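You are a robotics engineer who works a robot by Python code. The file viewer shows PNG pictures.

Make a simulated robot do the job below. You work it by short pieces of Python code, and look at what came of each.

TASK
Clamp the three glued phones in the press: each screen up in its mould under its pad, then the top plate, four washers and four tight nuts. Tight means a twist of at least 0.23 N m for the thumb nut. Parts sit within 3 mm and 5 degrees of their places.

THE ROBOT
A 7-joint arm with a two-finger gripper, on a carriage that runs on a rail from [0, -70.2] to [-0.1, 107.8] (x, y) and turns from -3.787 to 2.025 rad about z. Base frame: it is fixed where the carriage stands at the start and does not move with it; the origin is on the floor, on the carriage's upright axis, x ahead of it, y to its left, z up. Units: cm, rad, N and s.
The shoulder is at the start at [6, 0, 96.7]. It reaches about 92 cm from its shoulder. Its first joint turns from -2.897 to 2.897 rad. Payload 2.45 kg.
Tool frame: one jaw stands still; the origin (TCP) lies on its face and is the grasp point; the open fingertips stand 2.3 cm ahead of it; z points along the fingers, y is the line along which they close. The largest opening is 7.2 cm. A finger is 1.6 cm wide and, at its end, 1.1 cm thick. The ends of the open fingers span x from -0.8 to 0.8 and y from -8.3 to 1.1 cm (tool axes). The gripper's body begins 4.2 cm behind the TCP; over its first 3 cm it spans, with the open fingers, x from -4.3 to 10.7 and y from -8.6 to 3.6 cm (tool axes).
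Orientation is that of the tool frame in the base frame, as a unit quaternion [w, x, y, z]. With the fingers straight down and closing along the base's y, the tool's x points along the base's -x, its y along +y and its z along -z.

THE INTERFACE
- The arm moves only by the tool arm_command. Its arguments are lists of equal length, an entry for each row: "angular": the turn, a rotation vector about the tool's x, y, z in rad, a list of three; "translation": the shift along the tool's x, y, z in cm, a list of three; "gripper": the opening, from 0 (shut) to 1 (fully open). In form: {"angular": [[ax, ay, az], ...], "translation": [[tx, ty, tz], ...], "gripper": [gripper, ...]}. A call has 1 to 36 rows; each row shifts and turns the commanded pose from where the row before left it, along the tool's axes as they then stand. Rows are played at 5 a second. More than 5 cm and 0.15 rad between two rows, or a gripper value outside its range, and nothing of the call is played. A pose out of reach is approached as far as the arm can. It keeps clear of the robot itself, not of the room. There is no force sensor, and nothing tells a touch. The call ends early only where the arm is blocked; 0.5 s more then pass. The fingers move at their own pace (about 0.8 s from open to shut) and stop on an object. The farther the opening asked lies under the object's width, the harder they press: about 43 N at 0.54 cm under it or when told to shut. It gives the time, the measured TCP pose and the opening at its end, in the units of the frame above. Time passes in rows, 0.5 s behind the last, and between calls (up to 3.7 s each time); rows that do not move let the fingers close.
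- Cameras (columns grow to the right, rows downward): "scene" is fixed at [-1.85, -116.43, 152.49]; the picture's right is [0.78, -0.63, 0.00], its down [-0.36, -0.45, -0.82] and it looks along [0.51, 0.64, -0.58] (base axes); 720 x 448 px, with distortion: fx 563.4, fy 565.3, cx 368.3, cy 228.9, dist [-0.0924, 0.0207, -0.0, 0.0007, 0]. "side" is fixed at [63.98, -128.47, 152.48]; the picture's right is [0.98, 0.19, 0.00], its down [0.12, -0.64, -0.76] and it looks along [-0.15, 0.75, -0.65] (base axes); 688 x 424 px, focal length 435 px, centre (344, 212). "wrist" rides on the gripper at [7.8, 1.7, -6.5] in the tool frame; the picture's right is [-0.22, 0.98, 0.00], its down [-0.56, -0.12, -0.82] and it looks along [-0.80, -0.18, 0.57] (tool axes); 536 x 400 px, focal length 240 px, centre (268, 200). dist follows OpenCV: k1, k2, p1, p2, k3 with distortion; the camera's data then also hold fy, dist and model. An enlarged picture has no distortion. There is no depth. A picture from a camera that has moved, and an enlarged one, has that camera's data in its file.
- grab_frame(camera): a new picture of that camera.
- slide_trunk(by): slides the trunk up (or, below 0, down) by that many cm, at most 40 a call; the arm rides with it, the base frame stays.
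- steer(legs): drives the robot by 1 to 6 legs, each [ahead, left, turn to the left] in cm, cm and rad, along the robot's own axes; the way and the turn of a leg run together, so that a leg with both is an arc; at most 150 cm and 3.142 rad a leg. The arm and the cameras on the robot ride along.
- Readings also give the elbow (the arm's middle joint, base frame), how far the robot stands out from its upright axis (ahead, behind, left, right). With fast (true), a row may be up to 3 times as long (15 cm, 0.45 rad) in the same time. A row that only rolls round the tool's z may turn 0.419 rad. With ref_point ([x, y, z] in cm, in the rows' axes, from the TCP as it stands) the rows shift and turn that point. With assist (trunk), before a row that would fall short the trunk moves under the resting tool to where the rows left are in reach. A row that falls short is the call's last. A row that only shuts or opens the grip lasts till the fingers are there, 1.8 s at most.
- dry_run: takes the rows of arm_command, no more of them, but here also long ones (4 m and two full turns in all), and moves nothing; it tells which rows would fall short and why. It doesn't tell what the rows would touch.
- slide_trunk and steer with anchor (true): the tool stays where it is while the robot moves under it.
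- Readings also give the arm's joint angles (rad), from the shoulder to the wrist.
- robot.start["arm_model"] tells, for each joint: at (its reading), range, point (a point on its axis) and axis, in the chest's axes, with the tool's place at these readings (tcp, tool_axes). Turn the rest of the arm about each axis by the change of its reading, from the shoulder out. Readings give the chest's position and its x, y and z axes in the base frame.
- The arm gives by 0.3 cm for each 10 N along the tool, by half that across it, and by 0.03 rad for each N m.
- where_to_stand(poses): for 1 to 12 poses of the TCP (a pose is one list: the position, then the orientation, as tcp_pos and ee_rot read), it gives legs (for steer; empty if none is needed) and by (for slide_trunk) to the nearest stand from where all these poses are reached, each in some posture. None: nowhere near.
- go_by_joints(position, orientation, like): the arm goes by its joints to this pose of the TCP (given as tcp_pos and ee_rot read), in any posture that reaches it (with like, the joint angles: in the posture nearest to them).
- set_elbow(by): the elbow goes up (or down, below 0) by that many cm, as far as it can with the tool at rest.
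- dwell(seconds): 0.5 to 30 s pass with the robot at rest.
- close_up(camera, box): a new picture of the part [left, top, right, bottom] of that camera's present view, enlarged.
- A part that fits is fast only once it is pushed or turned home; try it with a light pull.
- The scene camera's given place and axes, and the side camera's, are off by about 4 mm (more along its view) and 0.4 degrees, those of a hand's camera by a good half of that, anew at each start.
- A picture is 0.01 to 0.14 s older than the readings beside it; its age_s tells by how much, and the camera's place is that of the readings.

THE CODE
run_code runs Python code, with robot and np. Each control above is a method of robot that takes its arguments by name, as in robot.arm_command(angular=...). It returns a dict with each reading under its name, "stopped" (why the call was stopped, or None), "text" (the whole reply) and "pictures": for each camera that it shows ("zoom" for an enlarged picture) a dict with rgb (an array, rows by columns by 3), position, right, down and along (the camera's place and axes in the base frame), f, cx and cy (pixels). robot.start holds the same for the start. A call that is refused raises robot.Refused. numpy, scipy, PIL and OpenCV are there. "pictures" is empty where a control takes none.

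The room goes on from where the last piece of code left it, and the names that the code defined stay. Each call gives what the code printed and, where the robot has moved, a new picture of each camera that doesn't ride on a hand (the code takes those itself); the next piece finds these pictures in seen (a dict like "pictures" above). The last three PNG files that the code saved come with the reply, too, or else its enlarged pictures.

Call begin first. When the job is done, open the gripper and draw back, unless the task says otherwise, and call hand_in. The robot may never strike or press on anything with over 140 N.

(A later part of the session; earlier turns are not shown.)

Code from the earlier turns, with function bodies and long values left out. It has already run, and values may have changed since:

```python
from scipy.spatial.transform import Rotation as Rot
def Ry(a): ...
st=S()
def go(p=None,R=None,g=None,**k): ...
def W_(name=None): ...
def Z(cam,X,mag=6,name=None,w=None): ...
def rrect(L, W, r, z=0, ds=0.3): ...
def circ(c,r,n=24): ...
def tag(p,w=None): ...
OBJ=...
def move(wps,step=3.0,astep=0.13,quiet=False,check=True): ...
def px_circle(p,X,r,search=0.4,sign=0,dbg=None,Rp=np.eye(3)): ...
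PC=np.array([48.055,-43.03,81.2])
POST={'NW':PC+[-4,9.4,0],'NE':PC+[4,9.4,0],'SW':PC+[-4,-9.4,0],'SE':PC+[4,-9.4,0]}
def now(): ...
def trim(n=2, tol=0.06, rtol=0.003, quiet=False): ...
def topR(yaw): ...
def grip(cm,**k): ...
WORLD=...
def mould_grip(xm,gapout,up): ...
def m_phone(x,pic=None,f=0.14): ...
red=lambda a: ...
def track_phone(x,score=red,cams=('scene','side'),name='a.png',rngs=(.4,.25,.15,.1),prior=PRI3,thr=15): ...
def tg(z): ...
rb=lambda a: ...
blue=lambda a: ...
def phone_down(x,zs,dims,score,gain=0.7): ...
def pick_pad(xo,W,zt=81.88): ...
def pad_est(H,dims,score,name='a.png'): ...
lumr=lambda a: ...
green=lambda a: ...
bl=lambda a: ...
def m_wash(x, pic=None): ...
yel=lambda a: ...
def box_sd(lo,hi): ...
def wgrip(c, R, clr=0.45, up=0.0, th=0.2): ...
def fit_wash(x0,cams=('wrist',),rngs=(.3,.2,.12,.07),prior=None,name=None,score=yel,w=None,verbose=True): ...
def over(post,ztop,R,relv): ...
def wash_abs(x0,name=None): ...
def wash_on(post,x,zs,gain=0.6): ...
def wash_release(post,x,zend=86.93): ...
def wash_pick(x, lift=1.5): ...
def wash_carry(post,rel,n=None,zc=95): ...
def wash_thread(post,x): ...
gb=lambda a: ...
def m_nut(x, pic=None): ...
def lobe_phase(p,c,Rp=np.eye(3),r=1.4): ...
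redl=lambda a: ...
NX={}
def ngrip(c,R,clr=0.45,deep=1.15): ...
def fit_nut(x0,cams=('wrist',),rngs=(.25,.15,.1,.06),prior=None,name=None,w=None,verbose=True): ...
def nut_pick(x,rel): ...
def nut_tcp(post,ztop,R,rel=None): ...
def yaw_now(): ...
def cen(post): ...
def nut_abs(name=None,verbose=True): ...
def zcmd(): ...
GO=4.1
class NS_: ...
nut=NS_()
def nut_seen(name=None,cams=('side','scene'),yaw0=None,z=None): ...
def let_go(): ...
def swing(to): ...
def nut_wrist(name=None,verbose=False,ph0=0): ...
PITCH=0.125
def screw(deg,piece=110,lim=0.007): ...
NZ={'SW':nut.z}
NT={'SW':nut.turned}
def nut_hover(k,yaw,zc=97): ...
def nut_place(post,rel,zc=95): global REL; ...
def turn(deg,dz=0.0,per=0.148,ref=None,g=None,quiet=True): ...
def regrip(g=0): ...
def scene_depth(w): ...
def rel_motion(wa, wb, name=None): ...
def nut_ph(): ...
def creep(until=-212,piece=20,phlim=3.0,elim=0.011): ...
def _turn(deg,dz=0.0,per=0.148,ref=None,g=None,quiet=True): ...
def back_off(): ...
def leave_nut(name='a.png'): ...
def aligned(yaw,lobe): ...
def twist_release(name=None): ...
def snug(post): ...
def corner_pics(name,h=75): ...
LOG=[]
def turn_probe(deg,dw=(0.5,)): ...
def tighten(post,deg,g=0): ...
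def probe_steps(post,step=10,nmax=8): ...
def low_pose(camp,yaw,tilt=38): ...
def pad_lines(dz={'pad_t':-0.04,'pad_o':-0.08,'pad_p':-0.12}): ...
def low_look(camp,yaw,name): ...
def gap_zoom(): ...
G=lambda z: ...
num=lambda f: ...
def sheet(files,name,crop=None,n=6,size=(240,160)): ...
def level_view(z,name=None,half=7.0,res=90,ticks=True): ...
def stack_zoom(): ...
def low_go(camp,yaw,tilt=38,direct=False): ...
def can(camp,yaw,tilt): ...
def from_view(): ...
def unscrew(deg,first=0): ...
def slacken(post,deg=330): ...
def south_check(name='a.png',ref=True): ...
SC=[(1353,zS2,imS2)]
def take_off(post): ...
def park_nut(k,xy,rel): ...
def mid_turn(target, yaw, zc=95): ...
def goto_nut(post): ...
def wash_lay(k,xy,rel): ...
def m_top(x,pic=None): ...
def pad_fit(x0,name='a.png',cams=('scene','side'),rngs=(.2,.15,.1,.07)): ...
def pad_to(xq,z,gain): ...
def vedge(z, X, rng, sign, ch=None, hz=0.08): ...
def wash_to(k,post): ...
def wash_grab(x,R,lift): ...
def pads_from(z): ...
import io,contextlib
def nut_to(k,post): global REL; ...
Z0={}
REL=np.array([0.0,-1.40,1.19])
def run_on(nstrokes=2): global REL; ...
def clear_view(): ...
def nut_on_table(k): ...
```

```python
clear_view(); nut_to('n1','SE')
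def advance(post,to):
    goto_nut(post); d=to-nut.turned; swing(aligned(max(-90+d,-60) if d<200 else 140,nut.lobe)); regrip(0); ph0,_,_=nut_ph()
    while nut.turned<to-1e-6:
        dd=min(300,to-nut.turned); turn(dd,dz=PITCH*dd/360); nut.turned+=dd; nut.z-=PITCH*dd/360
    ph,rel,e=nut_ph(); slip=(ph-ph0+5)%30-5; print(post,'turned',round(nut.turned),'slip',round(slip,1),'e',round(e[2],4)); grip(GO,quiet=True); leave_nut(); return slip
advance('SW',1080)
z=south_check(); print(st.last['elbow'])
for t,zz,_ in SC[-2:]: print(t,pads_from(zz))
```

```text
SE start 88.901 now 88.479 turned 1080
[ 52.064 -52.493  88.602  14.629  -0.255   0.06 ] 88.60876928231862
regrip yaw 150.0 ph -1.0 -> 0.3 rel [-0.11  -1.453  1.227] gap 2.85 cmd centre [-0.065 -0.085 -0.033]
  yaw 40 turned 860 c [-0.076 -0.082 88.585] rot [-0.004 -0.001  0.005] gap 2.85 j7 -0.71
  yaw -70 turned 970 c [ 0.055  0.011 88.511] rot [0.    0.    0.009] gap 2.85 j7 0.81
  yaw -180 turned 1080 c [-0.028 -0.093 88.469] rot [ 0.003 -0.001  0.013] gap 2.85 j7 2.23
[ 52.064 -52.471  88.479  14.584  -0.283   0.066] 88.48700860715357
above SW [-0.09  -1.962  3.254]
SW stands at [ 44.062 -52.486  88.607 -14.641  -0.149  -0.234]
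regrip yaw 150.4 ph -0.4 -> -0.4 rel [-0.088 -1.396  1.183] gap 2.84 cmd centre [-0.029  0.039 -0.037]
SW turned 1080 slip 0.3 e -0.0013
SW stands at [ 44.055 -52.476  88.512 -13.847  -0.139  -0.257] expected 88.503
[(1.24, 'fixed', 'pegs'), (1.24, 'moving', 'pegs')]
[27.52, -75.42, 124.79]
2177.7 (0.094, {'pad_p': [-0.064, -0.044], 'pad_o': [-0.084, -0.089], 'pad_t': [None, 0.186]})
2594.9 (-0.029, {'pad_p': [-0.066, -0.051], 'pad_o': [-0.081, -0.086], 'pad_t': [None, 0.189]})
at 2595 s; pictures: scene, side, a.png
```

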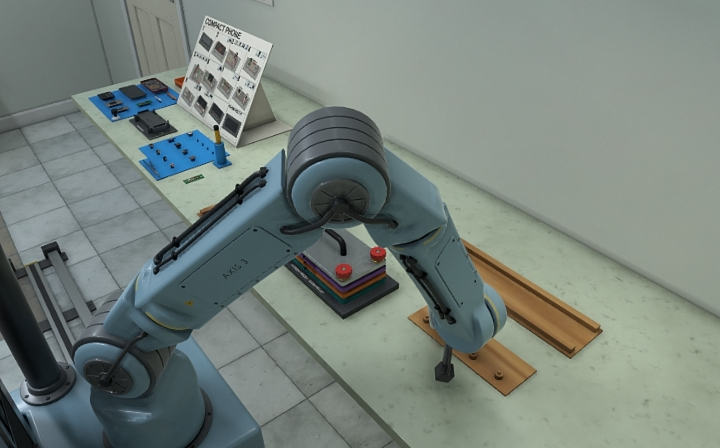

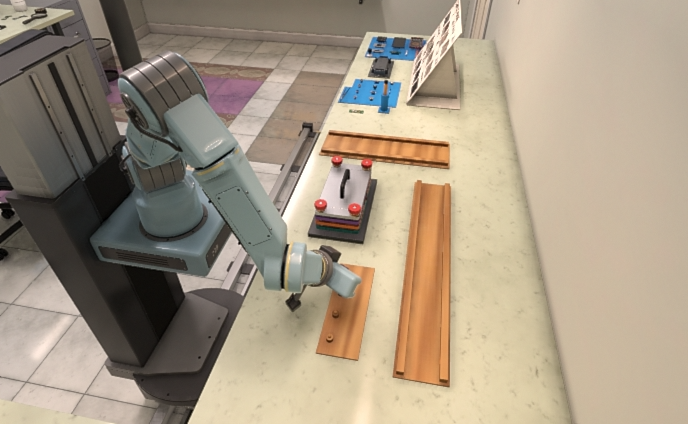

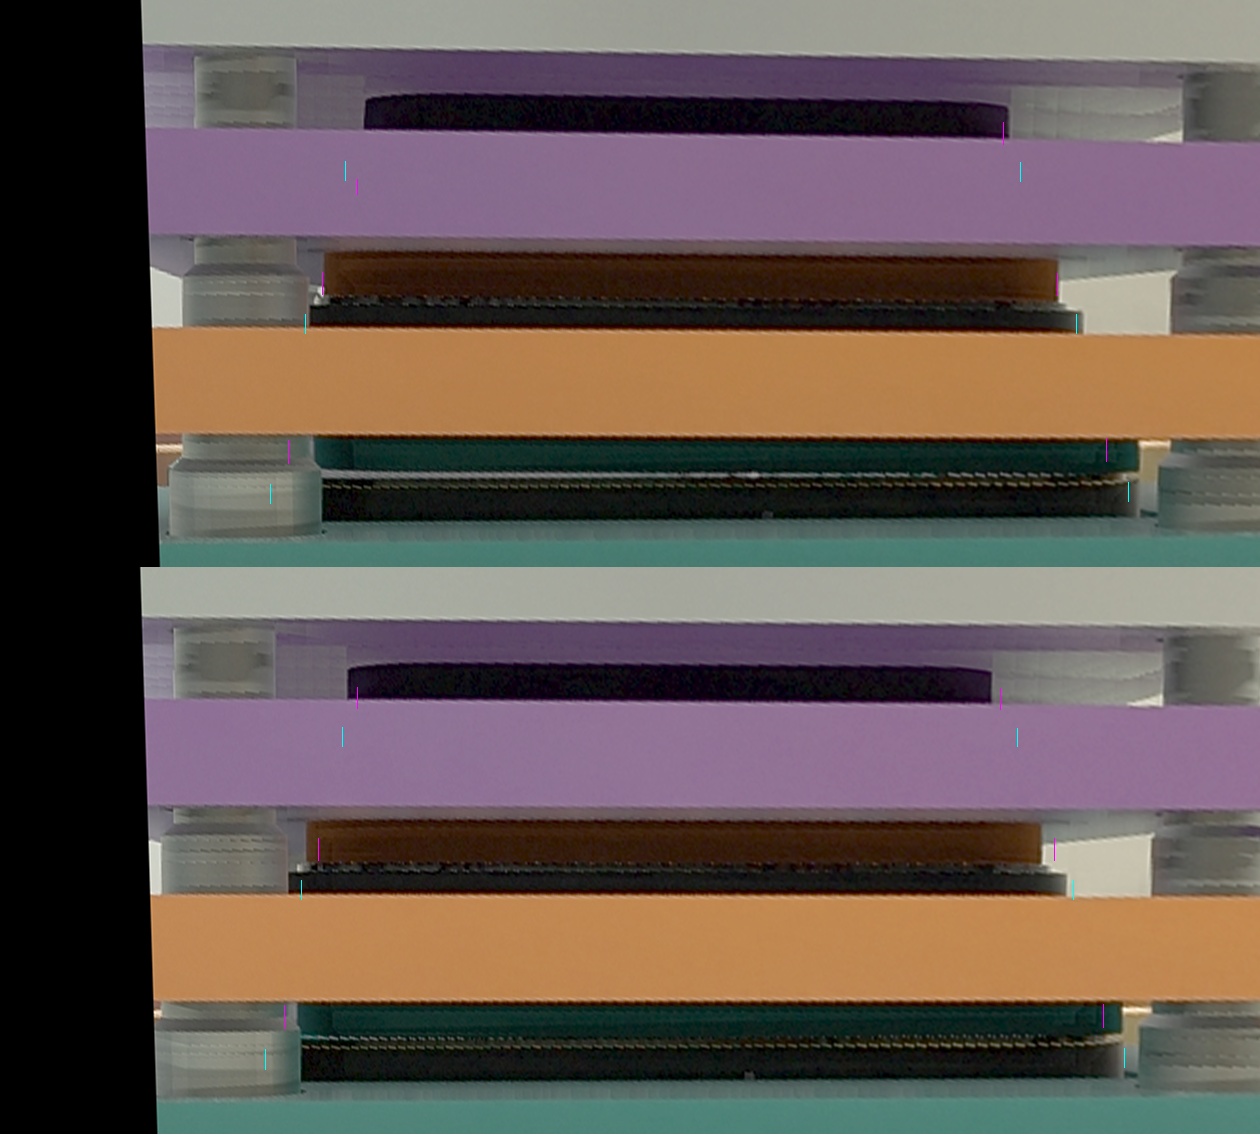

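```python
def round_to(to,order=('SW','NE','NW','SE')):
    from_view(); buf=io.StringIO()
    for k in order:
        try:
            with contextlib.redirect_stdout(buf): s=advance(k,to)
        except Exception: print(buf.getvalue()); raise
        print(k,'turned',round(nut.turned),'slip',round(s,1),'z',round(nut.z,3))
    z=south_check(); print(SC[-1][0],pads_from(z),st.last['elbow']); return pads_from(z)[1]
a=round_to(1180)
if abs(a['pad_p'][1]+0.05)<0.05: a=round_to(1270)
```

```text
SW turned 1180 slip 0.4 z 88.487
NE turned 1180 slip -0.2 z 88.441
NW turned 1180 slip 0.1 z 88.453
SE turned 1180 slip 0.0 z 88.473
[(1.24, 'fixed', 'pegs'), (1.24, 'moving', 'pegs')]
2670.2 (0.004, {'pad_p': [-0.079, -0.054], 'pad_o': [-0.084, -0.084], 'pad_t': [None, 0.201]}) [22.4, -83.37, 120.84]
SW turned 1270 slip 0.2 z 88.459
NE turned 1270 slip 0.3 z 88.409
NW turned 1270 slip 0.2 z 88.398
SE turned 1270 slip 0.4 z 88.434
[(1.24, 'fixed', 'pegs'), (1.24, 'moving', 'pegs')]
2743.6 (0.051, {'pad_p': [-0.076, -0.071], 'pad_o': [-0.081, -0.096], 'pad_t': [None, 0.189]}) [18.41, -89.57, 114.18]
at 2744 s; pictures: scene, side, a.png
```

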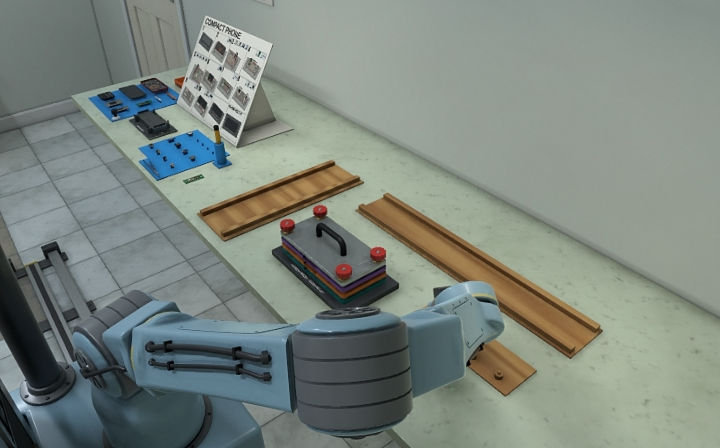

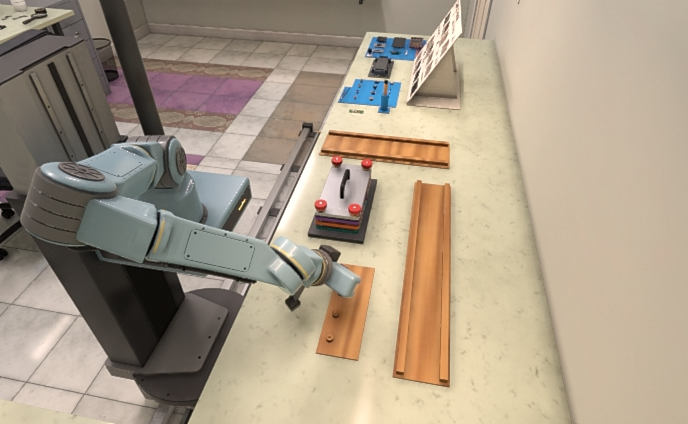

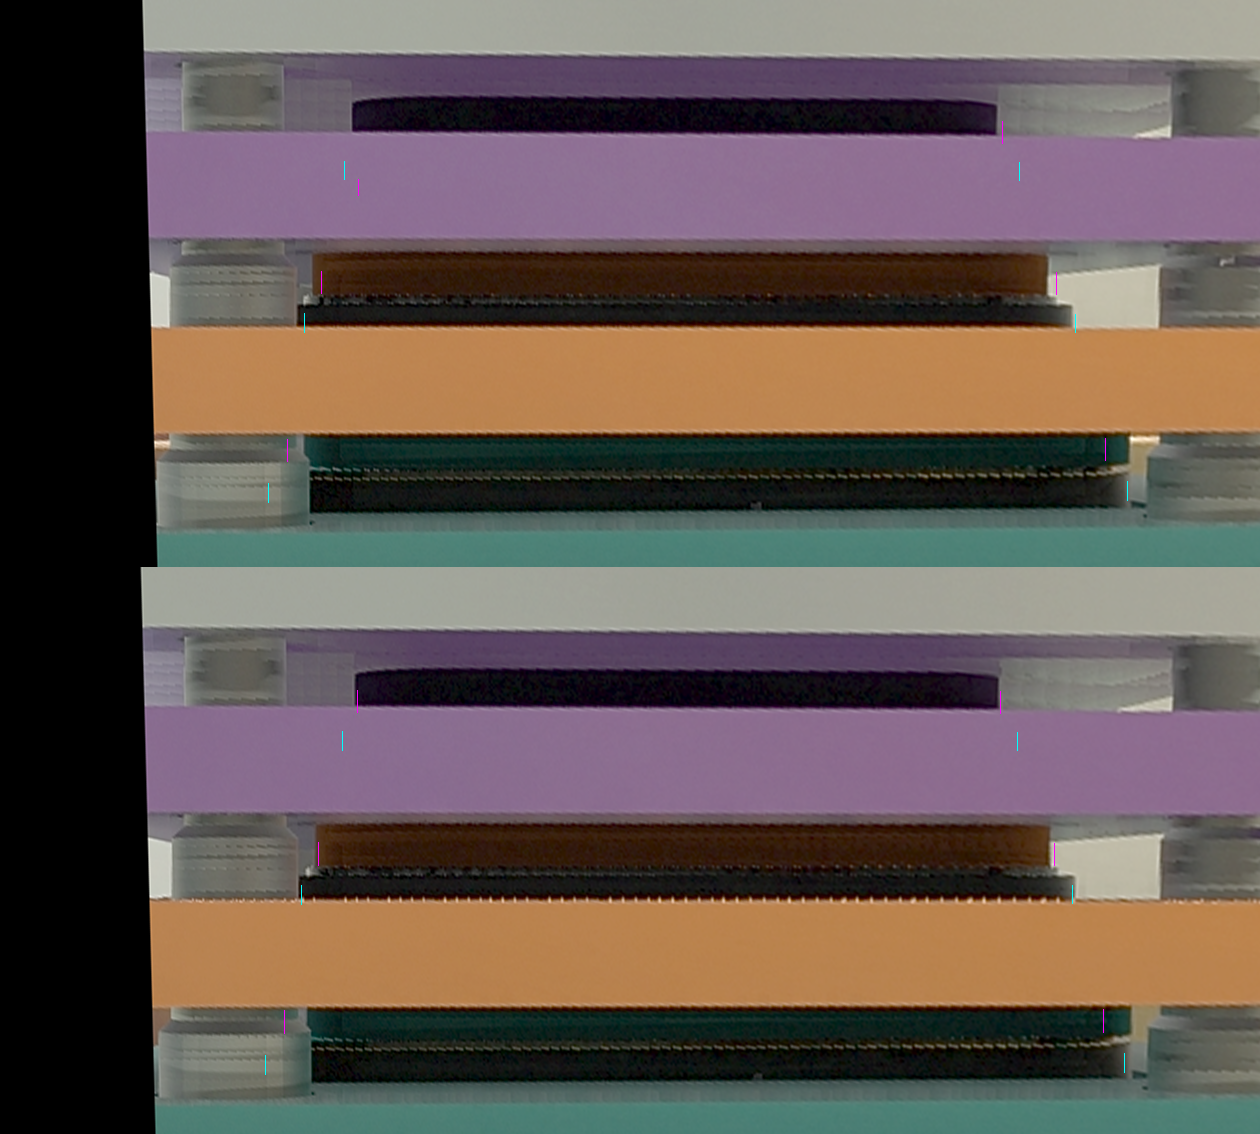

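```python
def from_view():
    move([([st.p[0],st.p[1],98],None,0,2.5),([45,-48,106],topR(-60),GO/7.2,3.0)],quiet=True); st.yaw=-60.
    q=np.array(st.last['joint angles'])
    if q[2]>-0.5:
        r=robot.go_by_joints(position=list(map(float,st.p)),orientation=list(map(float,Rot.from_matrix(st.R).as_quat()[[3,0,1,2]])),like=[-1.0,0.45,-1.1,1.9,0.15,1.25,0.3]); st.last=r
        print('posture',np.round(q,2),'->',np.round(r['joint angles'],2),r['stopped'],r['elbow']); pt,Rt=now(); assert np.linalg.norm(pt-st.p)<0.8; trim()
from_view()
```

```text
posture [ 0.45  0.17  0.72  1.94 -0.48  1.27  1.01] -> [-1.16  0.3  -1.2   1.94 -0.06  1.32  0.52] None [14.54, -44.31, 135.02]
trim 1 err [0.022 0.163 0.021] rot [-0.002  0.003 -0.   ]
at 2755 s; pictures: scene, side
```

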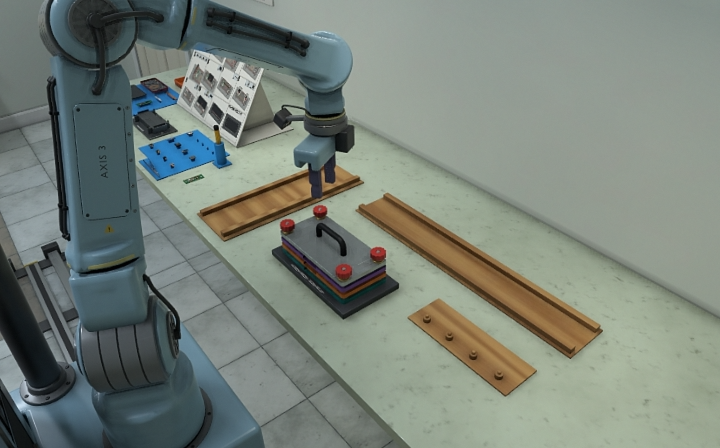

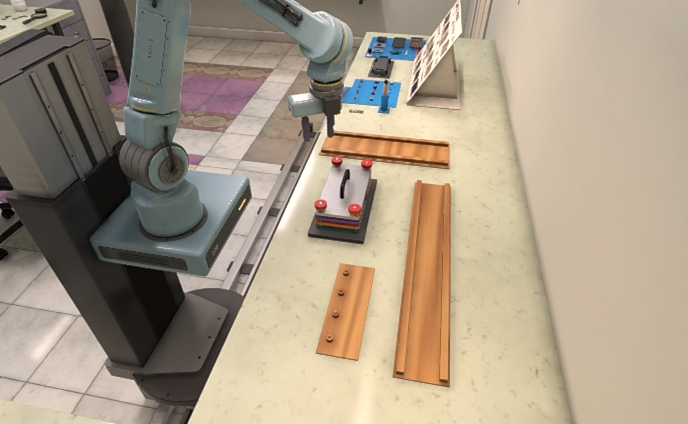

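```python
a=round_to(1350)
if abs(a['pad_p'][1]+0.05)<0.06: a=round_to(1425)
```

```text
SW turned 1350 slip -0.1 z 88.421
NE turned 1350 slip -0.1 z 88.383
NW turned 1350 slip -0.3 z 88.372
SE turned 1350 slip 0.1 z 88.41
[(1.24, 'fixed', 'pegs'), (1.24, 'moving', 'pegs')]
2823.8 (-0.019, {'pad_p': [-0.071, -0.061], 'pad_o': [-0.066, -0.081], 'pad_t': [None, 0.204]}) [31.49, -69.6, 124.91]
posture [-0.53  0.14 -0.39  1.94 -0.3   1.26  0.82] -> [-1.17  0.3  -1.22  1.93 -0.05  1.33  0.5 ] None [14.77, -43.84, 135.1]
trim 1 err [ 0.162  0.015 -0.069] rot [-0.004 -0.003  0.005]
SW turned 1425 slip 0.5 z 88.385
NE turned 1425 slip 0.2 z 88.366
NW turned 1425 slip 0.3 z 88.324
SE turned 1425 slip 0.3 z 88.388
[(1.24, 'fixed', 'pegs'), (1.24, 'moving', 'pegs')]
2900.6 (0.008, {'pad_p': [-0.072, -0.057], 'pad_o': [-0.058, -0.062], 'pad_t': [None, 0.223]}) [31.08, -70.23, 125.11]
at 2901 s; pictures: scene, side, a.png
```

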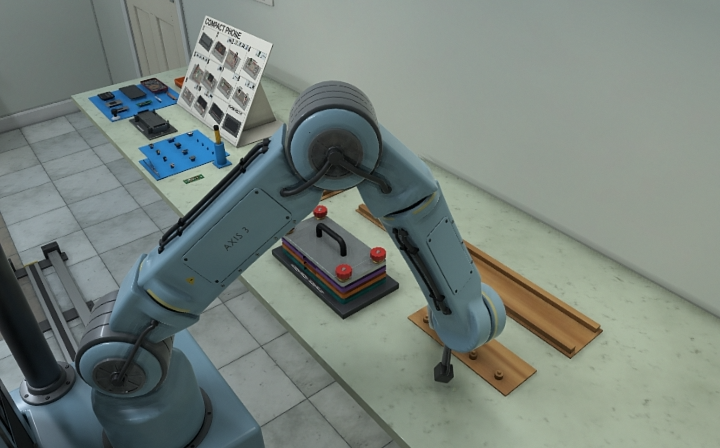

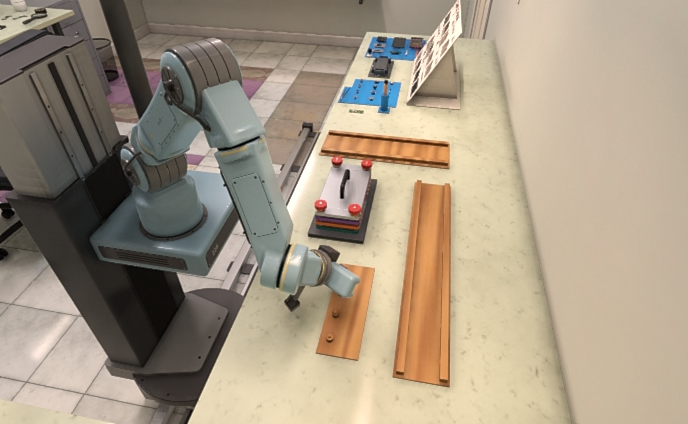

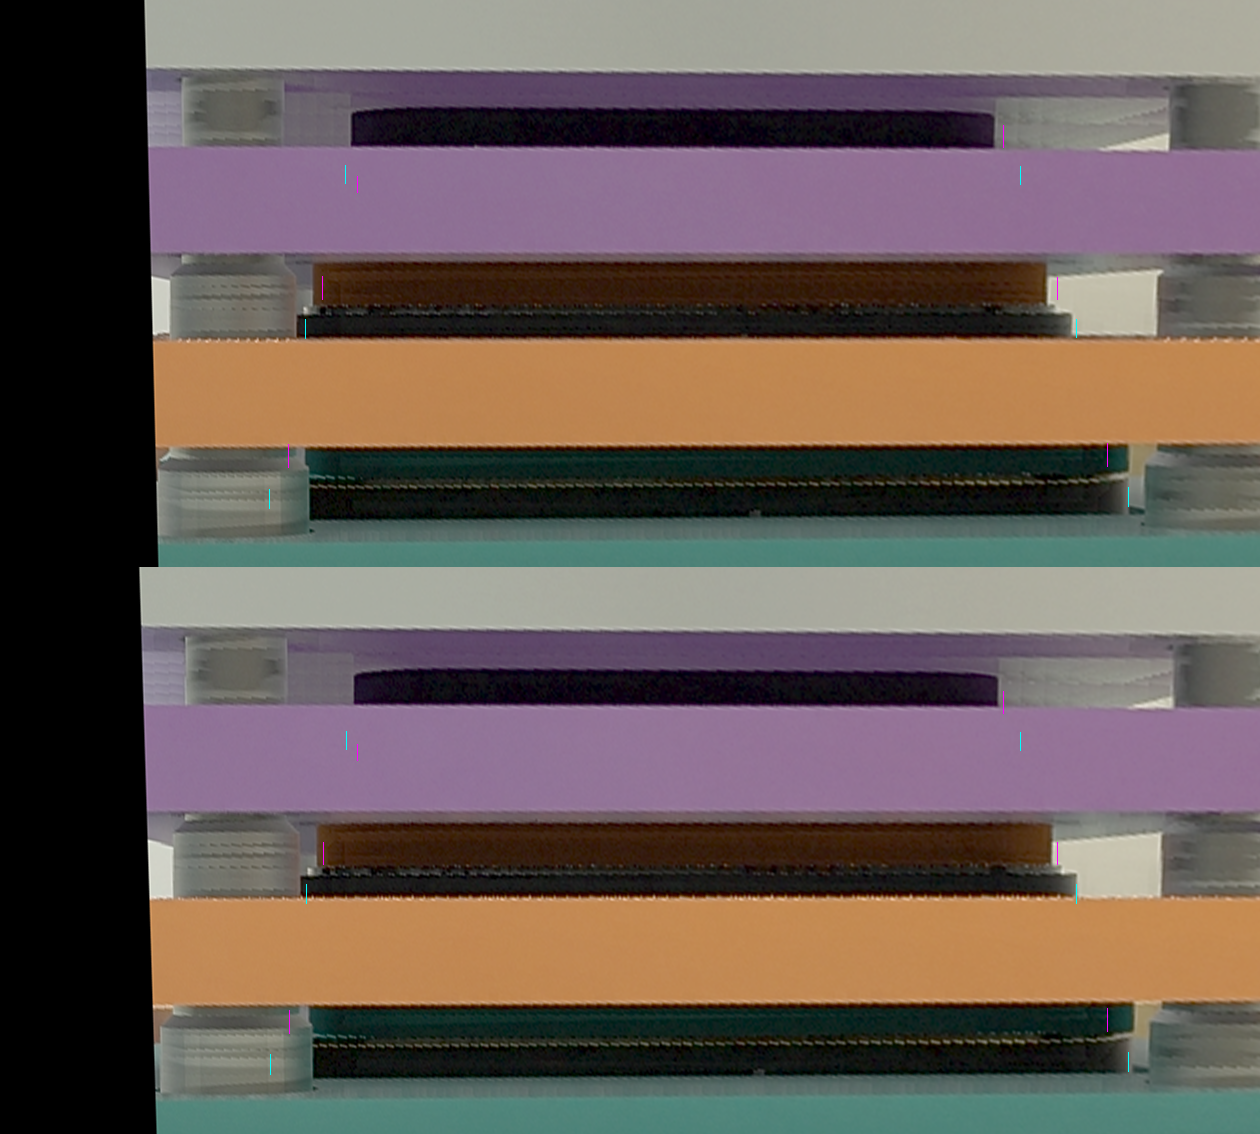

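```python
def probe_steps(post,step=10,nmax=16,y0=-20):
    goto_nut(post); swing(aligned(y0,nut.lobe)); regrip(0)
    ph0,_,e0=nut_ph(); php=ph0; sl=[]
    for i in range(nmax):
        turn(step,dz=0.01 if i%3==2 else 0); ph,rel,e=nut_ph(); slip=(ph-php+10)%30-10; php=ph; nut.turned+=step-slip; nut.z-=PITCH*(step-slip)/360; sl.append(round(float(slip),1))
        if slip>0.6*step: break
    wa=W_(); grip(GO,quiet=True); st.last=robot.dwell(seconds=0.5); wb=W_()
    x,f=rel_motion(wa,wb); T=x[5]/0.03+x[0]/0.015*0.014; print('  slips',sl,'lag %.4f'%(e[2]-e0[2]),'spring-back',np.round(x[:3],3),'mrad',np.round(x[3:]*1000,1),'fit',round(f,2),'twist %.2f'%T)
    LOG.append((post,round(nut.turned),'final',round(float(T),2))); leave_nut(); return T
LOG=[]; from_view()
for k in('SW','NE','NW','SE'): probe_steps(k)
print(LOG)
```

```text
posture [-0.5   0.14 -0.35  1.94 -0.3   1.26  0.82] -> [-1.17  0.29 -1.2   1.94 -0.06  1.31  0.52] None [14.66, -44.55, 135.08]
trim 1 err [ 0.107 -0.02   0.107] rot [ 0.003  0.002 -0.005]
above SW [-0.025 -1.887  3.136]
SW stands at [ 44.068 -52.459  88.385   0.637  -0.246  -0.231]
regrip yaw -14.4 ph -0.2 -> -0.5 rel [ 0.02  -1.397  1.168] gap 2.83 cmd centre [ 0.126  0.037 -0.023]
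  slips [-0.2, 3.7, 10.2] lag 0.0167 spring-back [-0.007  0.025  0.012] mrad [-1.  -0.7 23.7] fit 0.25 twist 0.78
SW stands at [ 44.075 -52.468  88.377 -14.12   -0.158  -0.266] expected 88.38
above NE [-0.015 -1.903  3.096]
NE stands at [ 52.053 -33.677  88.35    1.421  -0.037   0.003]
regrip yaw -13.6 ph 0.5 -> 0.8 rel [-0.103 -1.405  1.175] gap 2.83 cmd centre [ 0.028 -0.022  0.033]
  slips [-0.1, 2.1, 9.2] lag 0.0234 spring-back [0.015 0.047 0.002] mrad [-2.3 -0.8 24.6] fit 0.23 twist 0.83
NE stands at [ 52.049 -33.691  88.353  13.906  -0.078  -0.053] expected 88.343
above NW [ 0.024 -1.85   3.208]
NW stands at [ 44.061 -33.67   88.341   2.101  -0.05    0.035]
regrip yaw -12.9 ph 0.4 -> 0.4 rel [-0.049 -1.389  1.134] gap 2.84 cmd centre [ 0.147  0.098 -0.025]
  slips [-0.3, -0.1, 0.2, 0.2, 0.0, -0.0, -0.0, 0.3, 0.2, 0.1, -0.5, 0.2, 0.1, 1.2, 9.0] lag 0.0096 spring-back [-0.014  0.044  0.012] mrad [-1.   0.2 11. ] fit 0.2 twist 0.35
NW stands at [ 44.036 -33.637  88.277  14.896  -0.006   0.097] expected 88.292
above SE [-0.032 -2.022  3.168]
SE stands at [ 52.055 -52.514  88.393  -0.202  -0.362  -0.037]
regrip yaw -15.2 ph 0.7 -> 0.8 rel [ 0.031 -1.406  1.063] gap 2.87 cmd centre [ 0.035 -0.016 -0.029]
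  slips [0.2, 3.1, 10.4] lag 0.0045 spring-back [ 0.018  0.048 -0.008] mrad [-0.7 -0.1 10.2] fit 0.18 twist 0.36
SE stands at [ 52.06  -52.518  88.392  14.85   -0.408   0.046] expected 88.387
[('SW', 1441, 'final', 0.78), ('NE', 1444, 'final', 0.83), ('NW', 1565, 'final', 0.35), ('SE', 1441, 'final', 0.36)]
at 2983 s; pictures: scene, side, a.png
```

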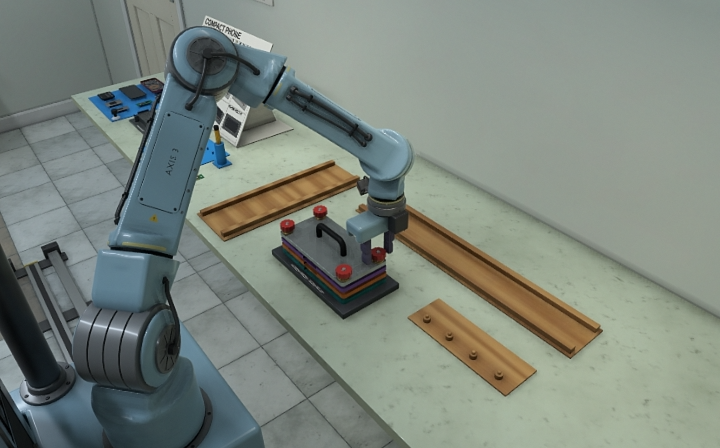

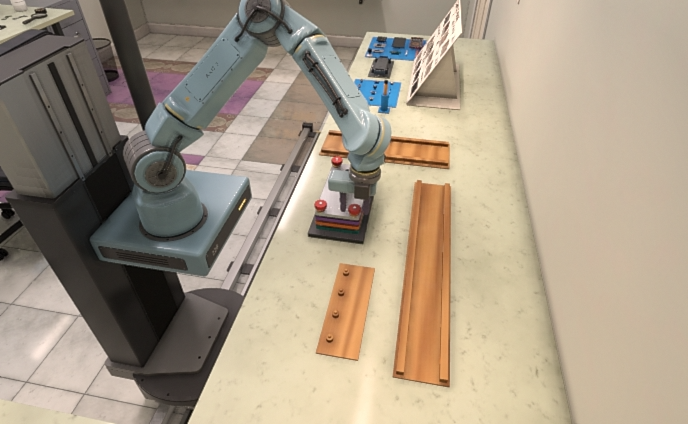

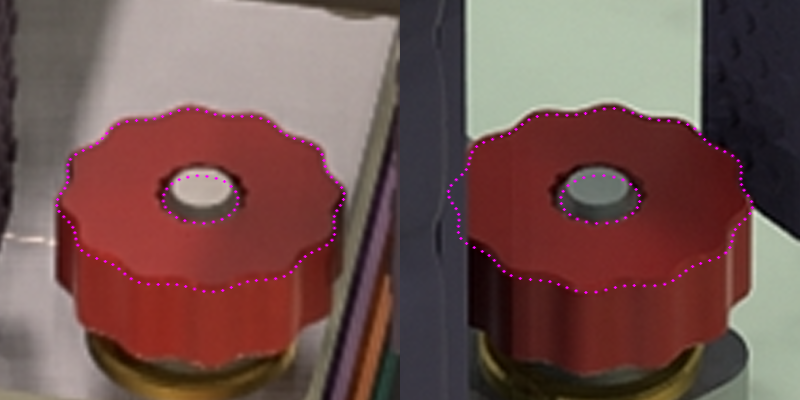

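```python
z=south_check('b.png'); print(SC[-1][0],pads_from(z),st.last['elbow'])
from_view(); LOG=[]
for k in('SW','NE','NW','SE'): probe_steps(k,step=8,nmax=6,y0=-40)
print(LOG)
```

```text
[(1.24, 'fixed', 'pegs'), (1.24, 'moving', 'pegs')]
2991.0 (0.075, {'pad_p': [-0.055, -0.065], 'pad_o': [-0.02, -0.055], 'pad_t': [None, 0.065]}) [31.21, -70.02, 125.0]
posture [-0.51  0.14 -0.37  1.94 -0.29  1.26  0.81] -> [-1.17  0.3  -1.21  1.94 -0.06  1.31  0.51] None [14.55, -44.01, 135.08]
trim 1 err [ 0.038 -0.019 -0.075] rot [-0.006  0.005 -0.006]
above SW [ 0.059 -2.015  3.164]
SW stands at [ 44.07  -52.466  88.377 -14.594  -0.164  -0.279]
regrip yaw -29.6 ph -0.9 -> -0.8 rel [-0.007 -1.415  1.154] gap 2.85 cmd centre [0.044 0.069 0.027]
  slips [7.2] lag 0.0181 spring-back [-0.006  0.039  0.001] mrad [-0.9 -0.5 18.7] fit 0.22 twist 0.62
SW stands at [ 44.077 -52.452  88.364 -14.924  -0.149  -0.289] expected 88.377
above NE [ 0.05  -1.942  3.144]
NE stands at [ 52.048 -33.68   88.341  14.518  -0.012   0.024]
regrip yaw -30.5 ph 0.0 -> 0.3 rel [-0.005 -1.393  1.202] gap 2.85 cmd centre [0.004 0.098 0.048]
  slips [7.0] lag 0.0125 spring-back [0.007 0.046 0.003] mrad [-1.5 -0.1 16.2] fit 0.21 twist 0.55
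NE stands at [ 52.044 -33.676  88.341  14.367  -0.083  -0.016] expected 88.341
above NW [-0.082 -1.934  3.185]
NW stands at [ 44.042 -33.677  88.3    14.323  -0.077   0.082]
regrip yaw -30.7 ph -0.1 -> 0.0 rel [-0.069 -1.427  1.19 ] gap 2.82 cmd centre [ 0.094 -0.049  0.003]
  slips [7.7] lag 0.0122 spring-back [-0.082  0.045  0.002] mrad [-1.5 -0.5 17.4] fit 0.23 twist 0.50
NW stands at [ 44.053 -33.641  88.27   14.393   0.073   0.162] expected 88.3
above SE [-0.035 -1.937  3.218]
SE stands at [ 52.055 -52.529  88.4    14.802  -0.4     0.041]
regrip yaw -30.2 ph -0.2 -> -0.1 rel [-0.153 -1.408  1.169] gap 2.87 cmd centre [0.03  0.047 0.021]
  slips [7.1] lag 0.0167 spring-back [-0.001  0.041  0.005] mrad [-1.2 -0.5 18.2] fit 0.21 twist 0.60
SE stands at [ 52.055 -52.515  88.39   14.614  -0.407   0.066] expected 88.4
[('SW', 1442, 'final', 0.62), ('NE', 1445, 'final', 0.55), ('NW', 1565, 'final', 0.5), ('SE', 1442, 'final', 0.6)]
at 3057 s; pictures: scene, side, b.png, a.png
```

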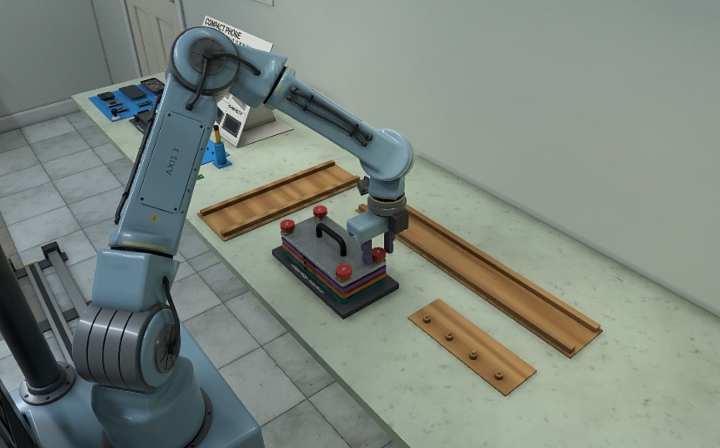

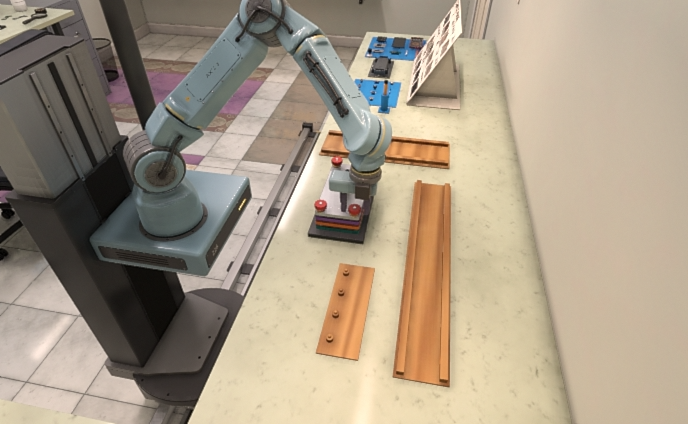

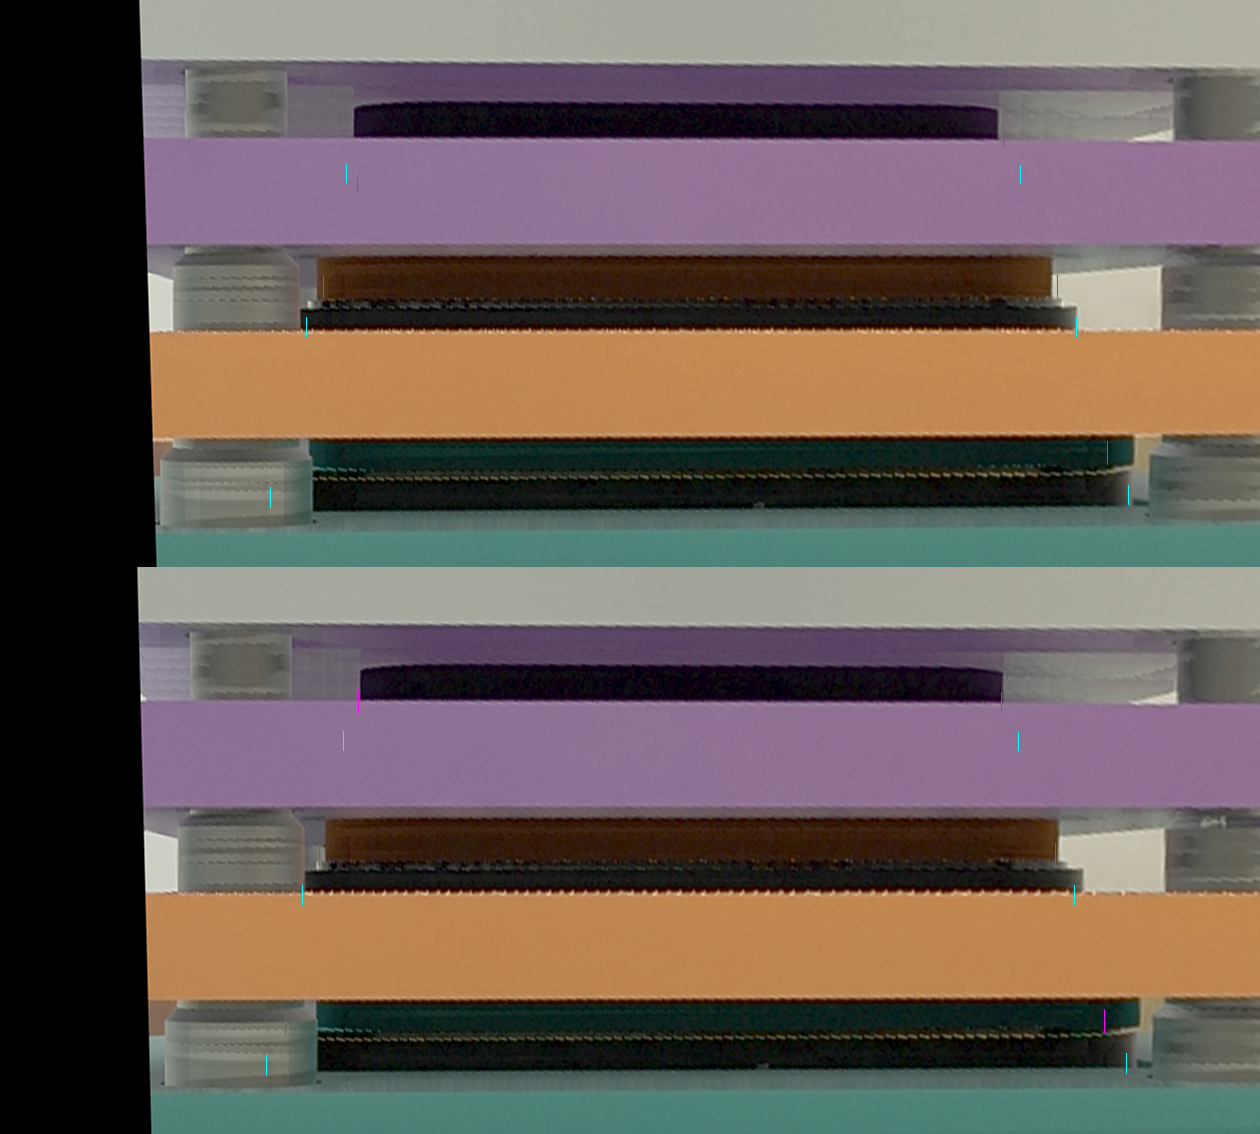

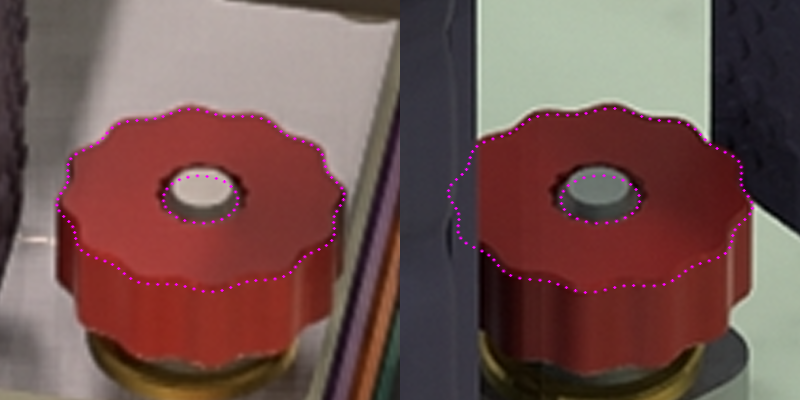

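```python
z=south_check('b.png')
try:
    print(pads_from(z))
except Exception as e:
    print('err',e)
print(now())
```

```text
[(1.24, 'fixed', 'pegs'), (1.24, 'moving', 'pegs')]
(-0.027, {'pad_p': [-0.067, -0.057], 'pad_o': [-0.018, -0.032], 'pad_t': [None, 0.253]})
(array([ 51.602, -69.051,  85.457]), array([[-0.334, -0.866,  0.373],
       [-0.579,  0.5  ,  0.644],
       [-0.744, -0.001, -0.668]]))
at 3065 s; pictures: scene, side, b.png
```

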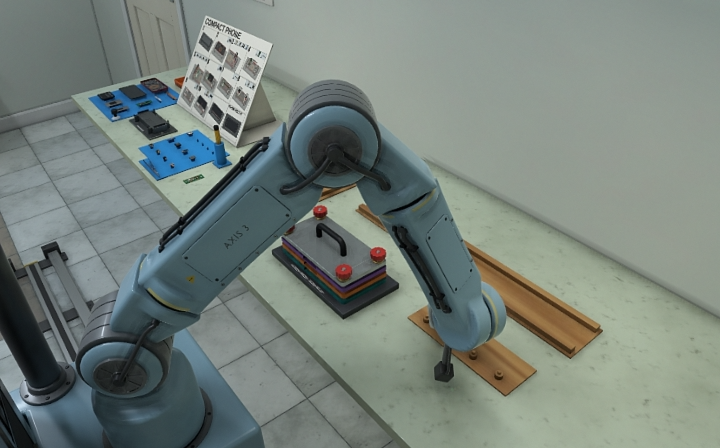

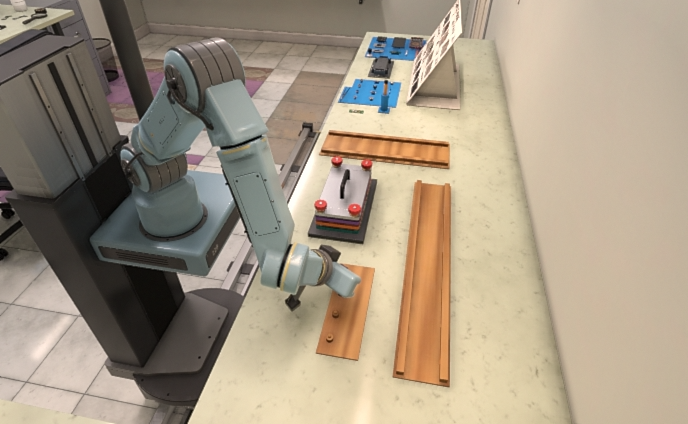

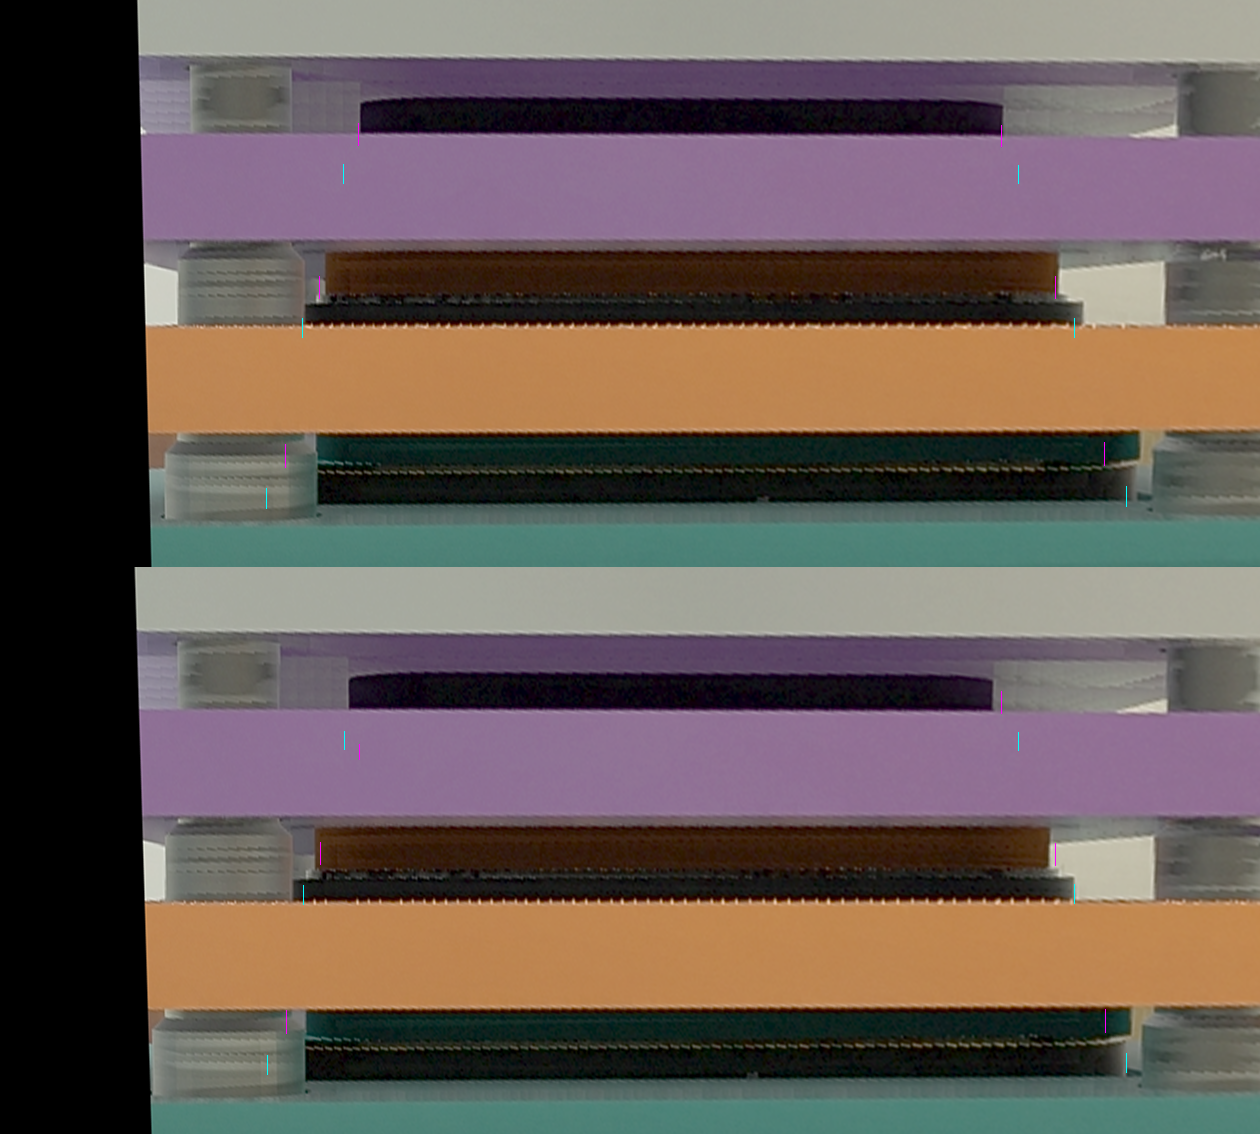

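```python
from_view()
move([([44,-50,99],topR(-10)@Ry(-15),0,3.0)])
low_go([33,-25,84.0],-75,tilt=46)
za=stack_zoom()
level_view(za,'a.png',half=9,res=80)
low_go([32,-23,83.8],-60,tilt=47,direct=True)
zb=stack_zoom()
level_view(zb,'b.png',half=9,res=80)
print(now())
```

```text
posture [-0.53  0.15 -0.4   1.93 -0.29  1.26  0.8 ] -> [-1.18  0.3  -1.22  1.93 -0.05  1.32  0.5 ] None [14.66, -44.06, 135.14]
trim 1 err [-0.182  0.067 -0.007] rot [-0.004 -0.004  0.001]
t=3075 tcp [ 43.71 -49.86  98.99] err [-0.29  0.14 -0.01] rot err [ 0.002 -0.004  0.003] gap 0.01 q [-1.08  0.17 -1.    2.25 -0.01  0.63 -0.01] stop None
[]
[]
(array([ 35.531, -32.631,  85.223]), array([[-0.341,  0.869,  0.358],
       [ 0.593,  0.495, -0.635],
       [-0.729, -0.004, -0.684]]))
at 3081 s; pictures: scene, side, a.png, b.png
```

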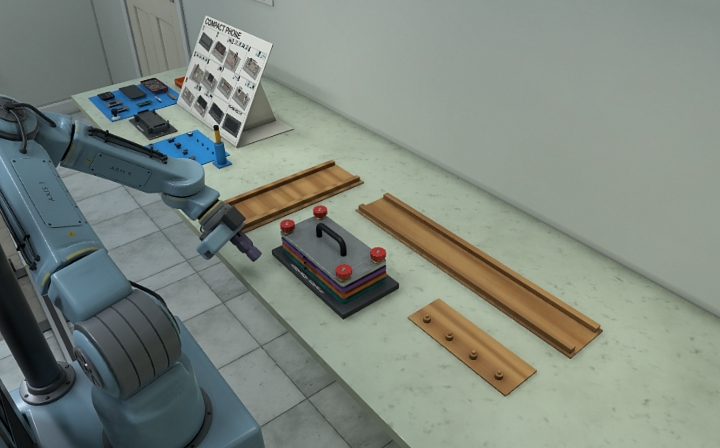

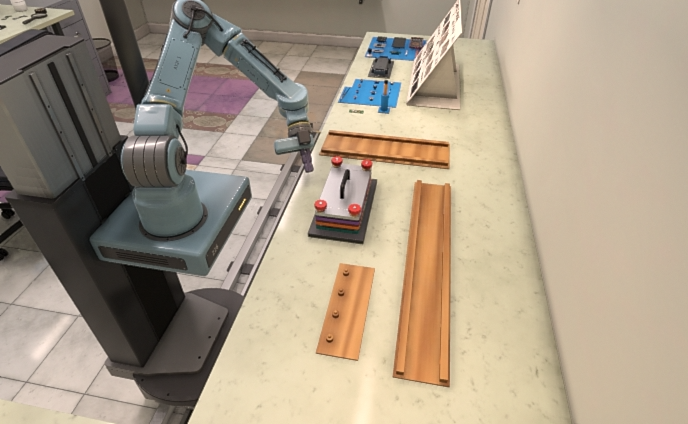

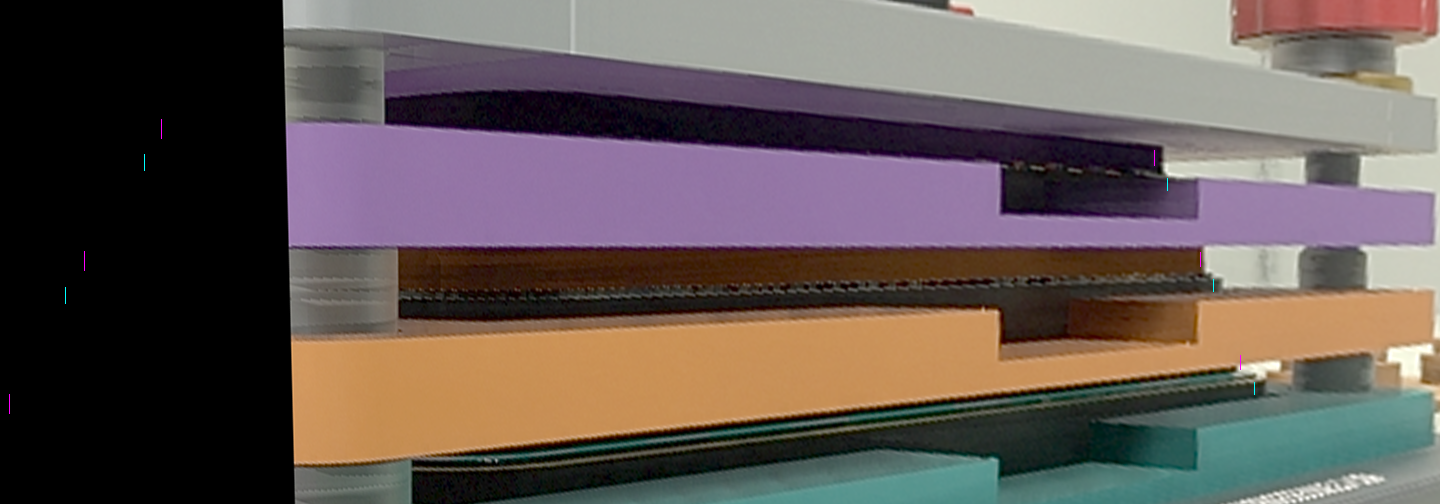

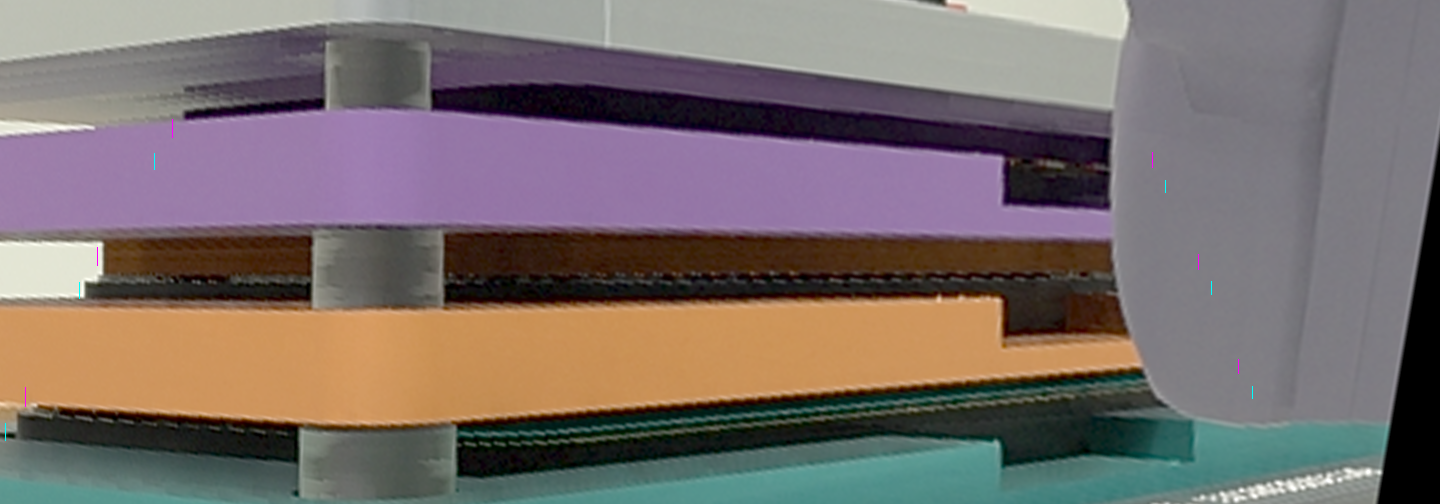

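```python
from_view()
go([38,-50,108],g=1)
print(now())
r1=robot.close_up(camera='scene',box=[255,190,415,330])
r2=robot.close_up(camera='side',box=[290,145,400,255])
r3=robot.grab_frame(camera='wrist')
from PIL import Image
Image.fromarray(r1['pictures']['zoom']['rgb']).save('a.png')
Image.fromarray(r2['pictures']['zoom']['rgb']).save('b.png')
Image.fromarray(r3['pictures']['wrist']['rgb']).resize((1072,800)).save('c.png')
print(r3['text'][:600])
```

```text
t=3086 tcp [ 37.89 -49.77 107.77] err [-0.11  0.23 -0.23] rot err [ 0.003 -0.002 -0.003] gap 7.16 q [-1.32 -0.12 -1.07  2.1  -0.48  1.29  0.99] stop None
(array([ 37.901, -49.785, 107.756]), array([[-0.498,  0.867,  0.002],
       [ 0.867,  0.498,  0.003],
       [ 0.001,  0.003, -1.   ]]))
taken
at 3085 s; pictures: scene, side, a.png, b.png, c.png
```

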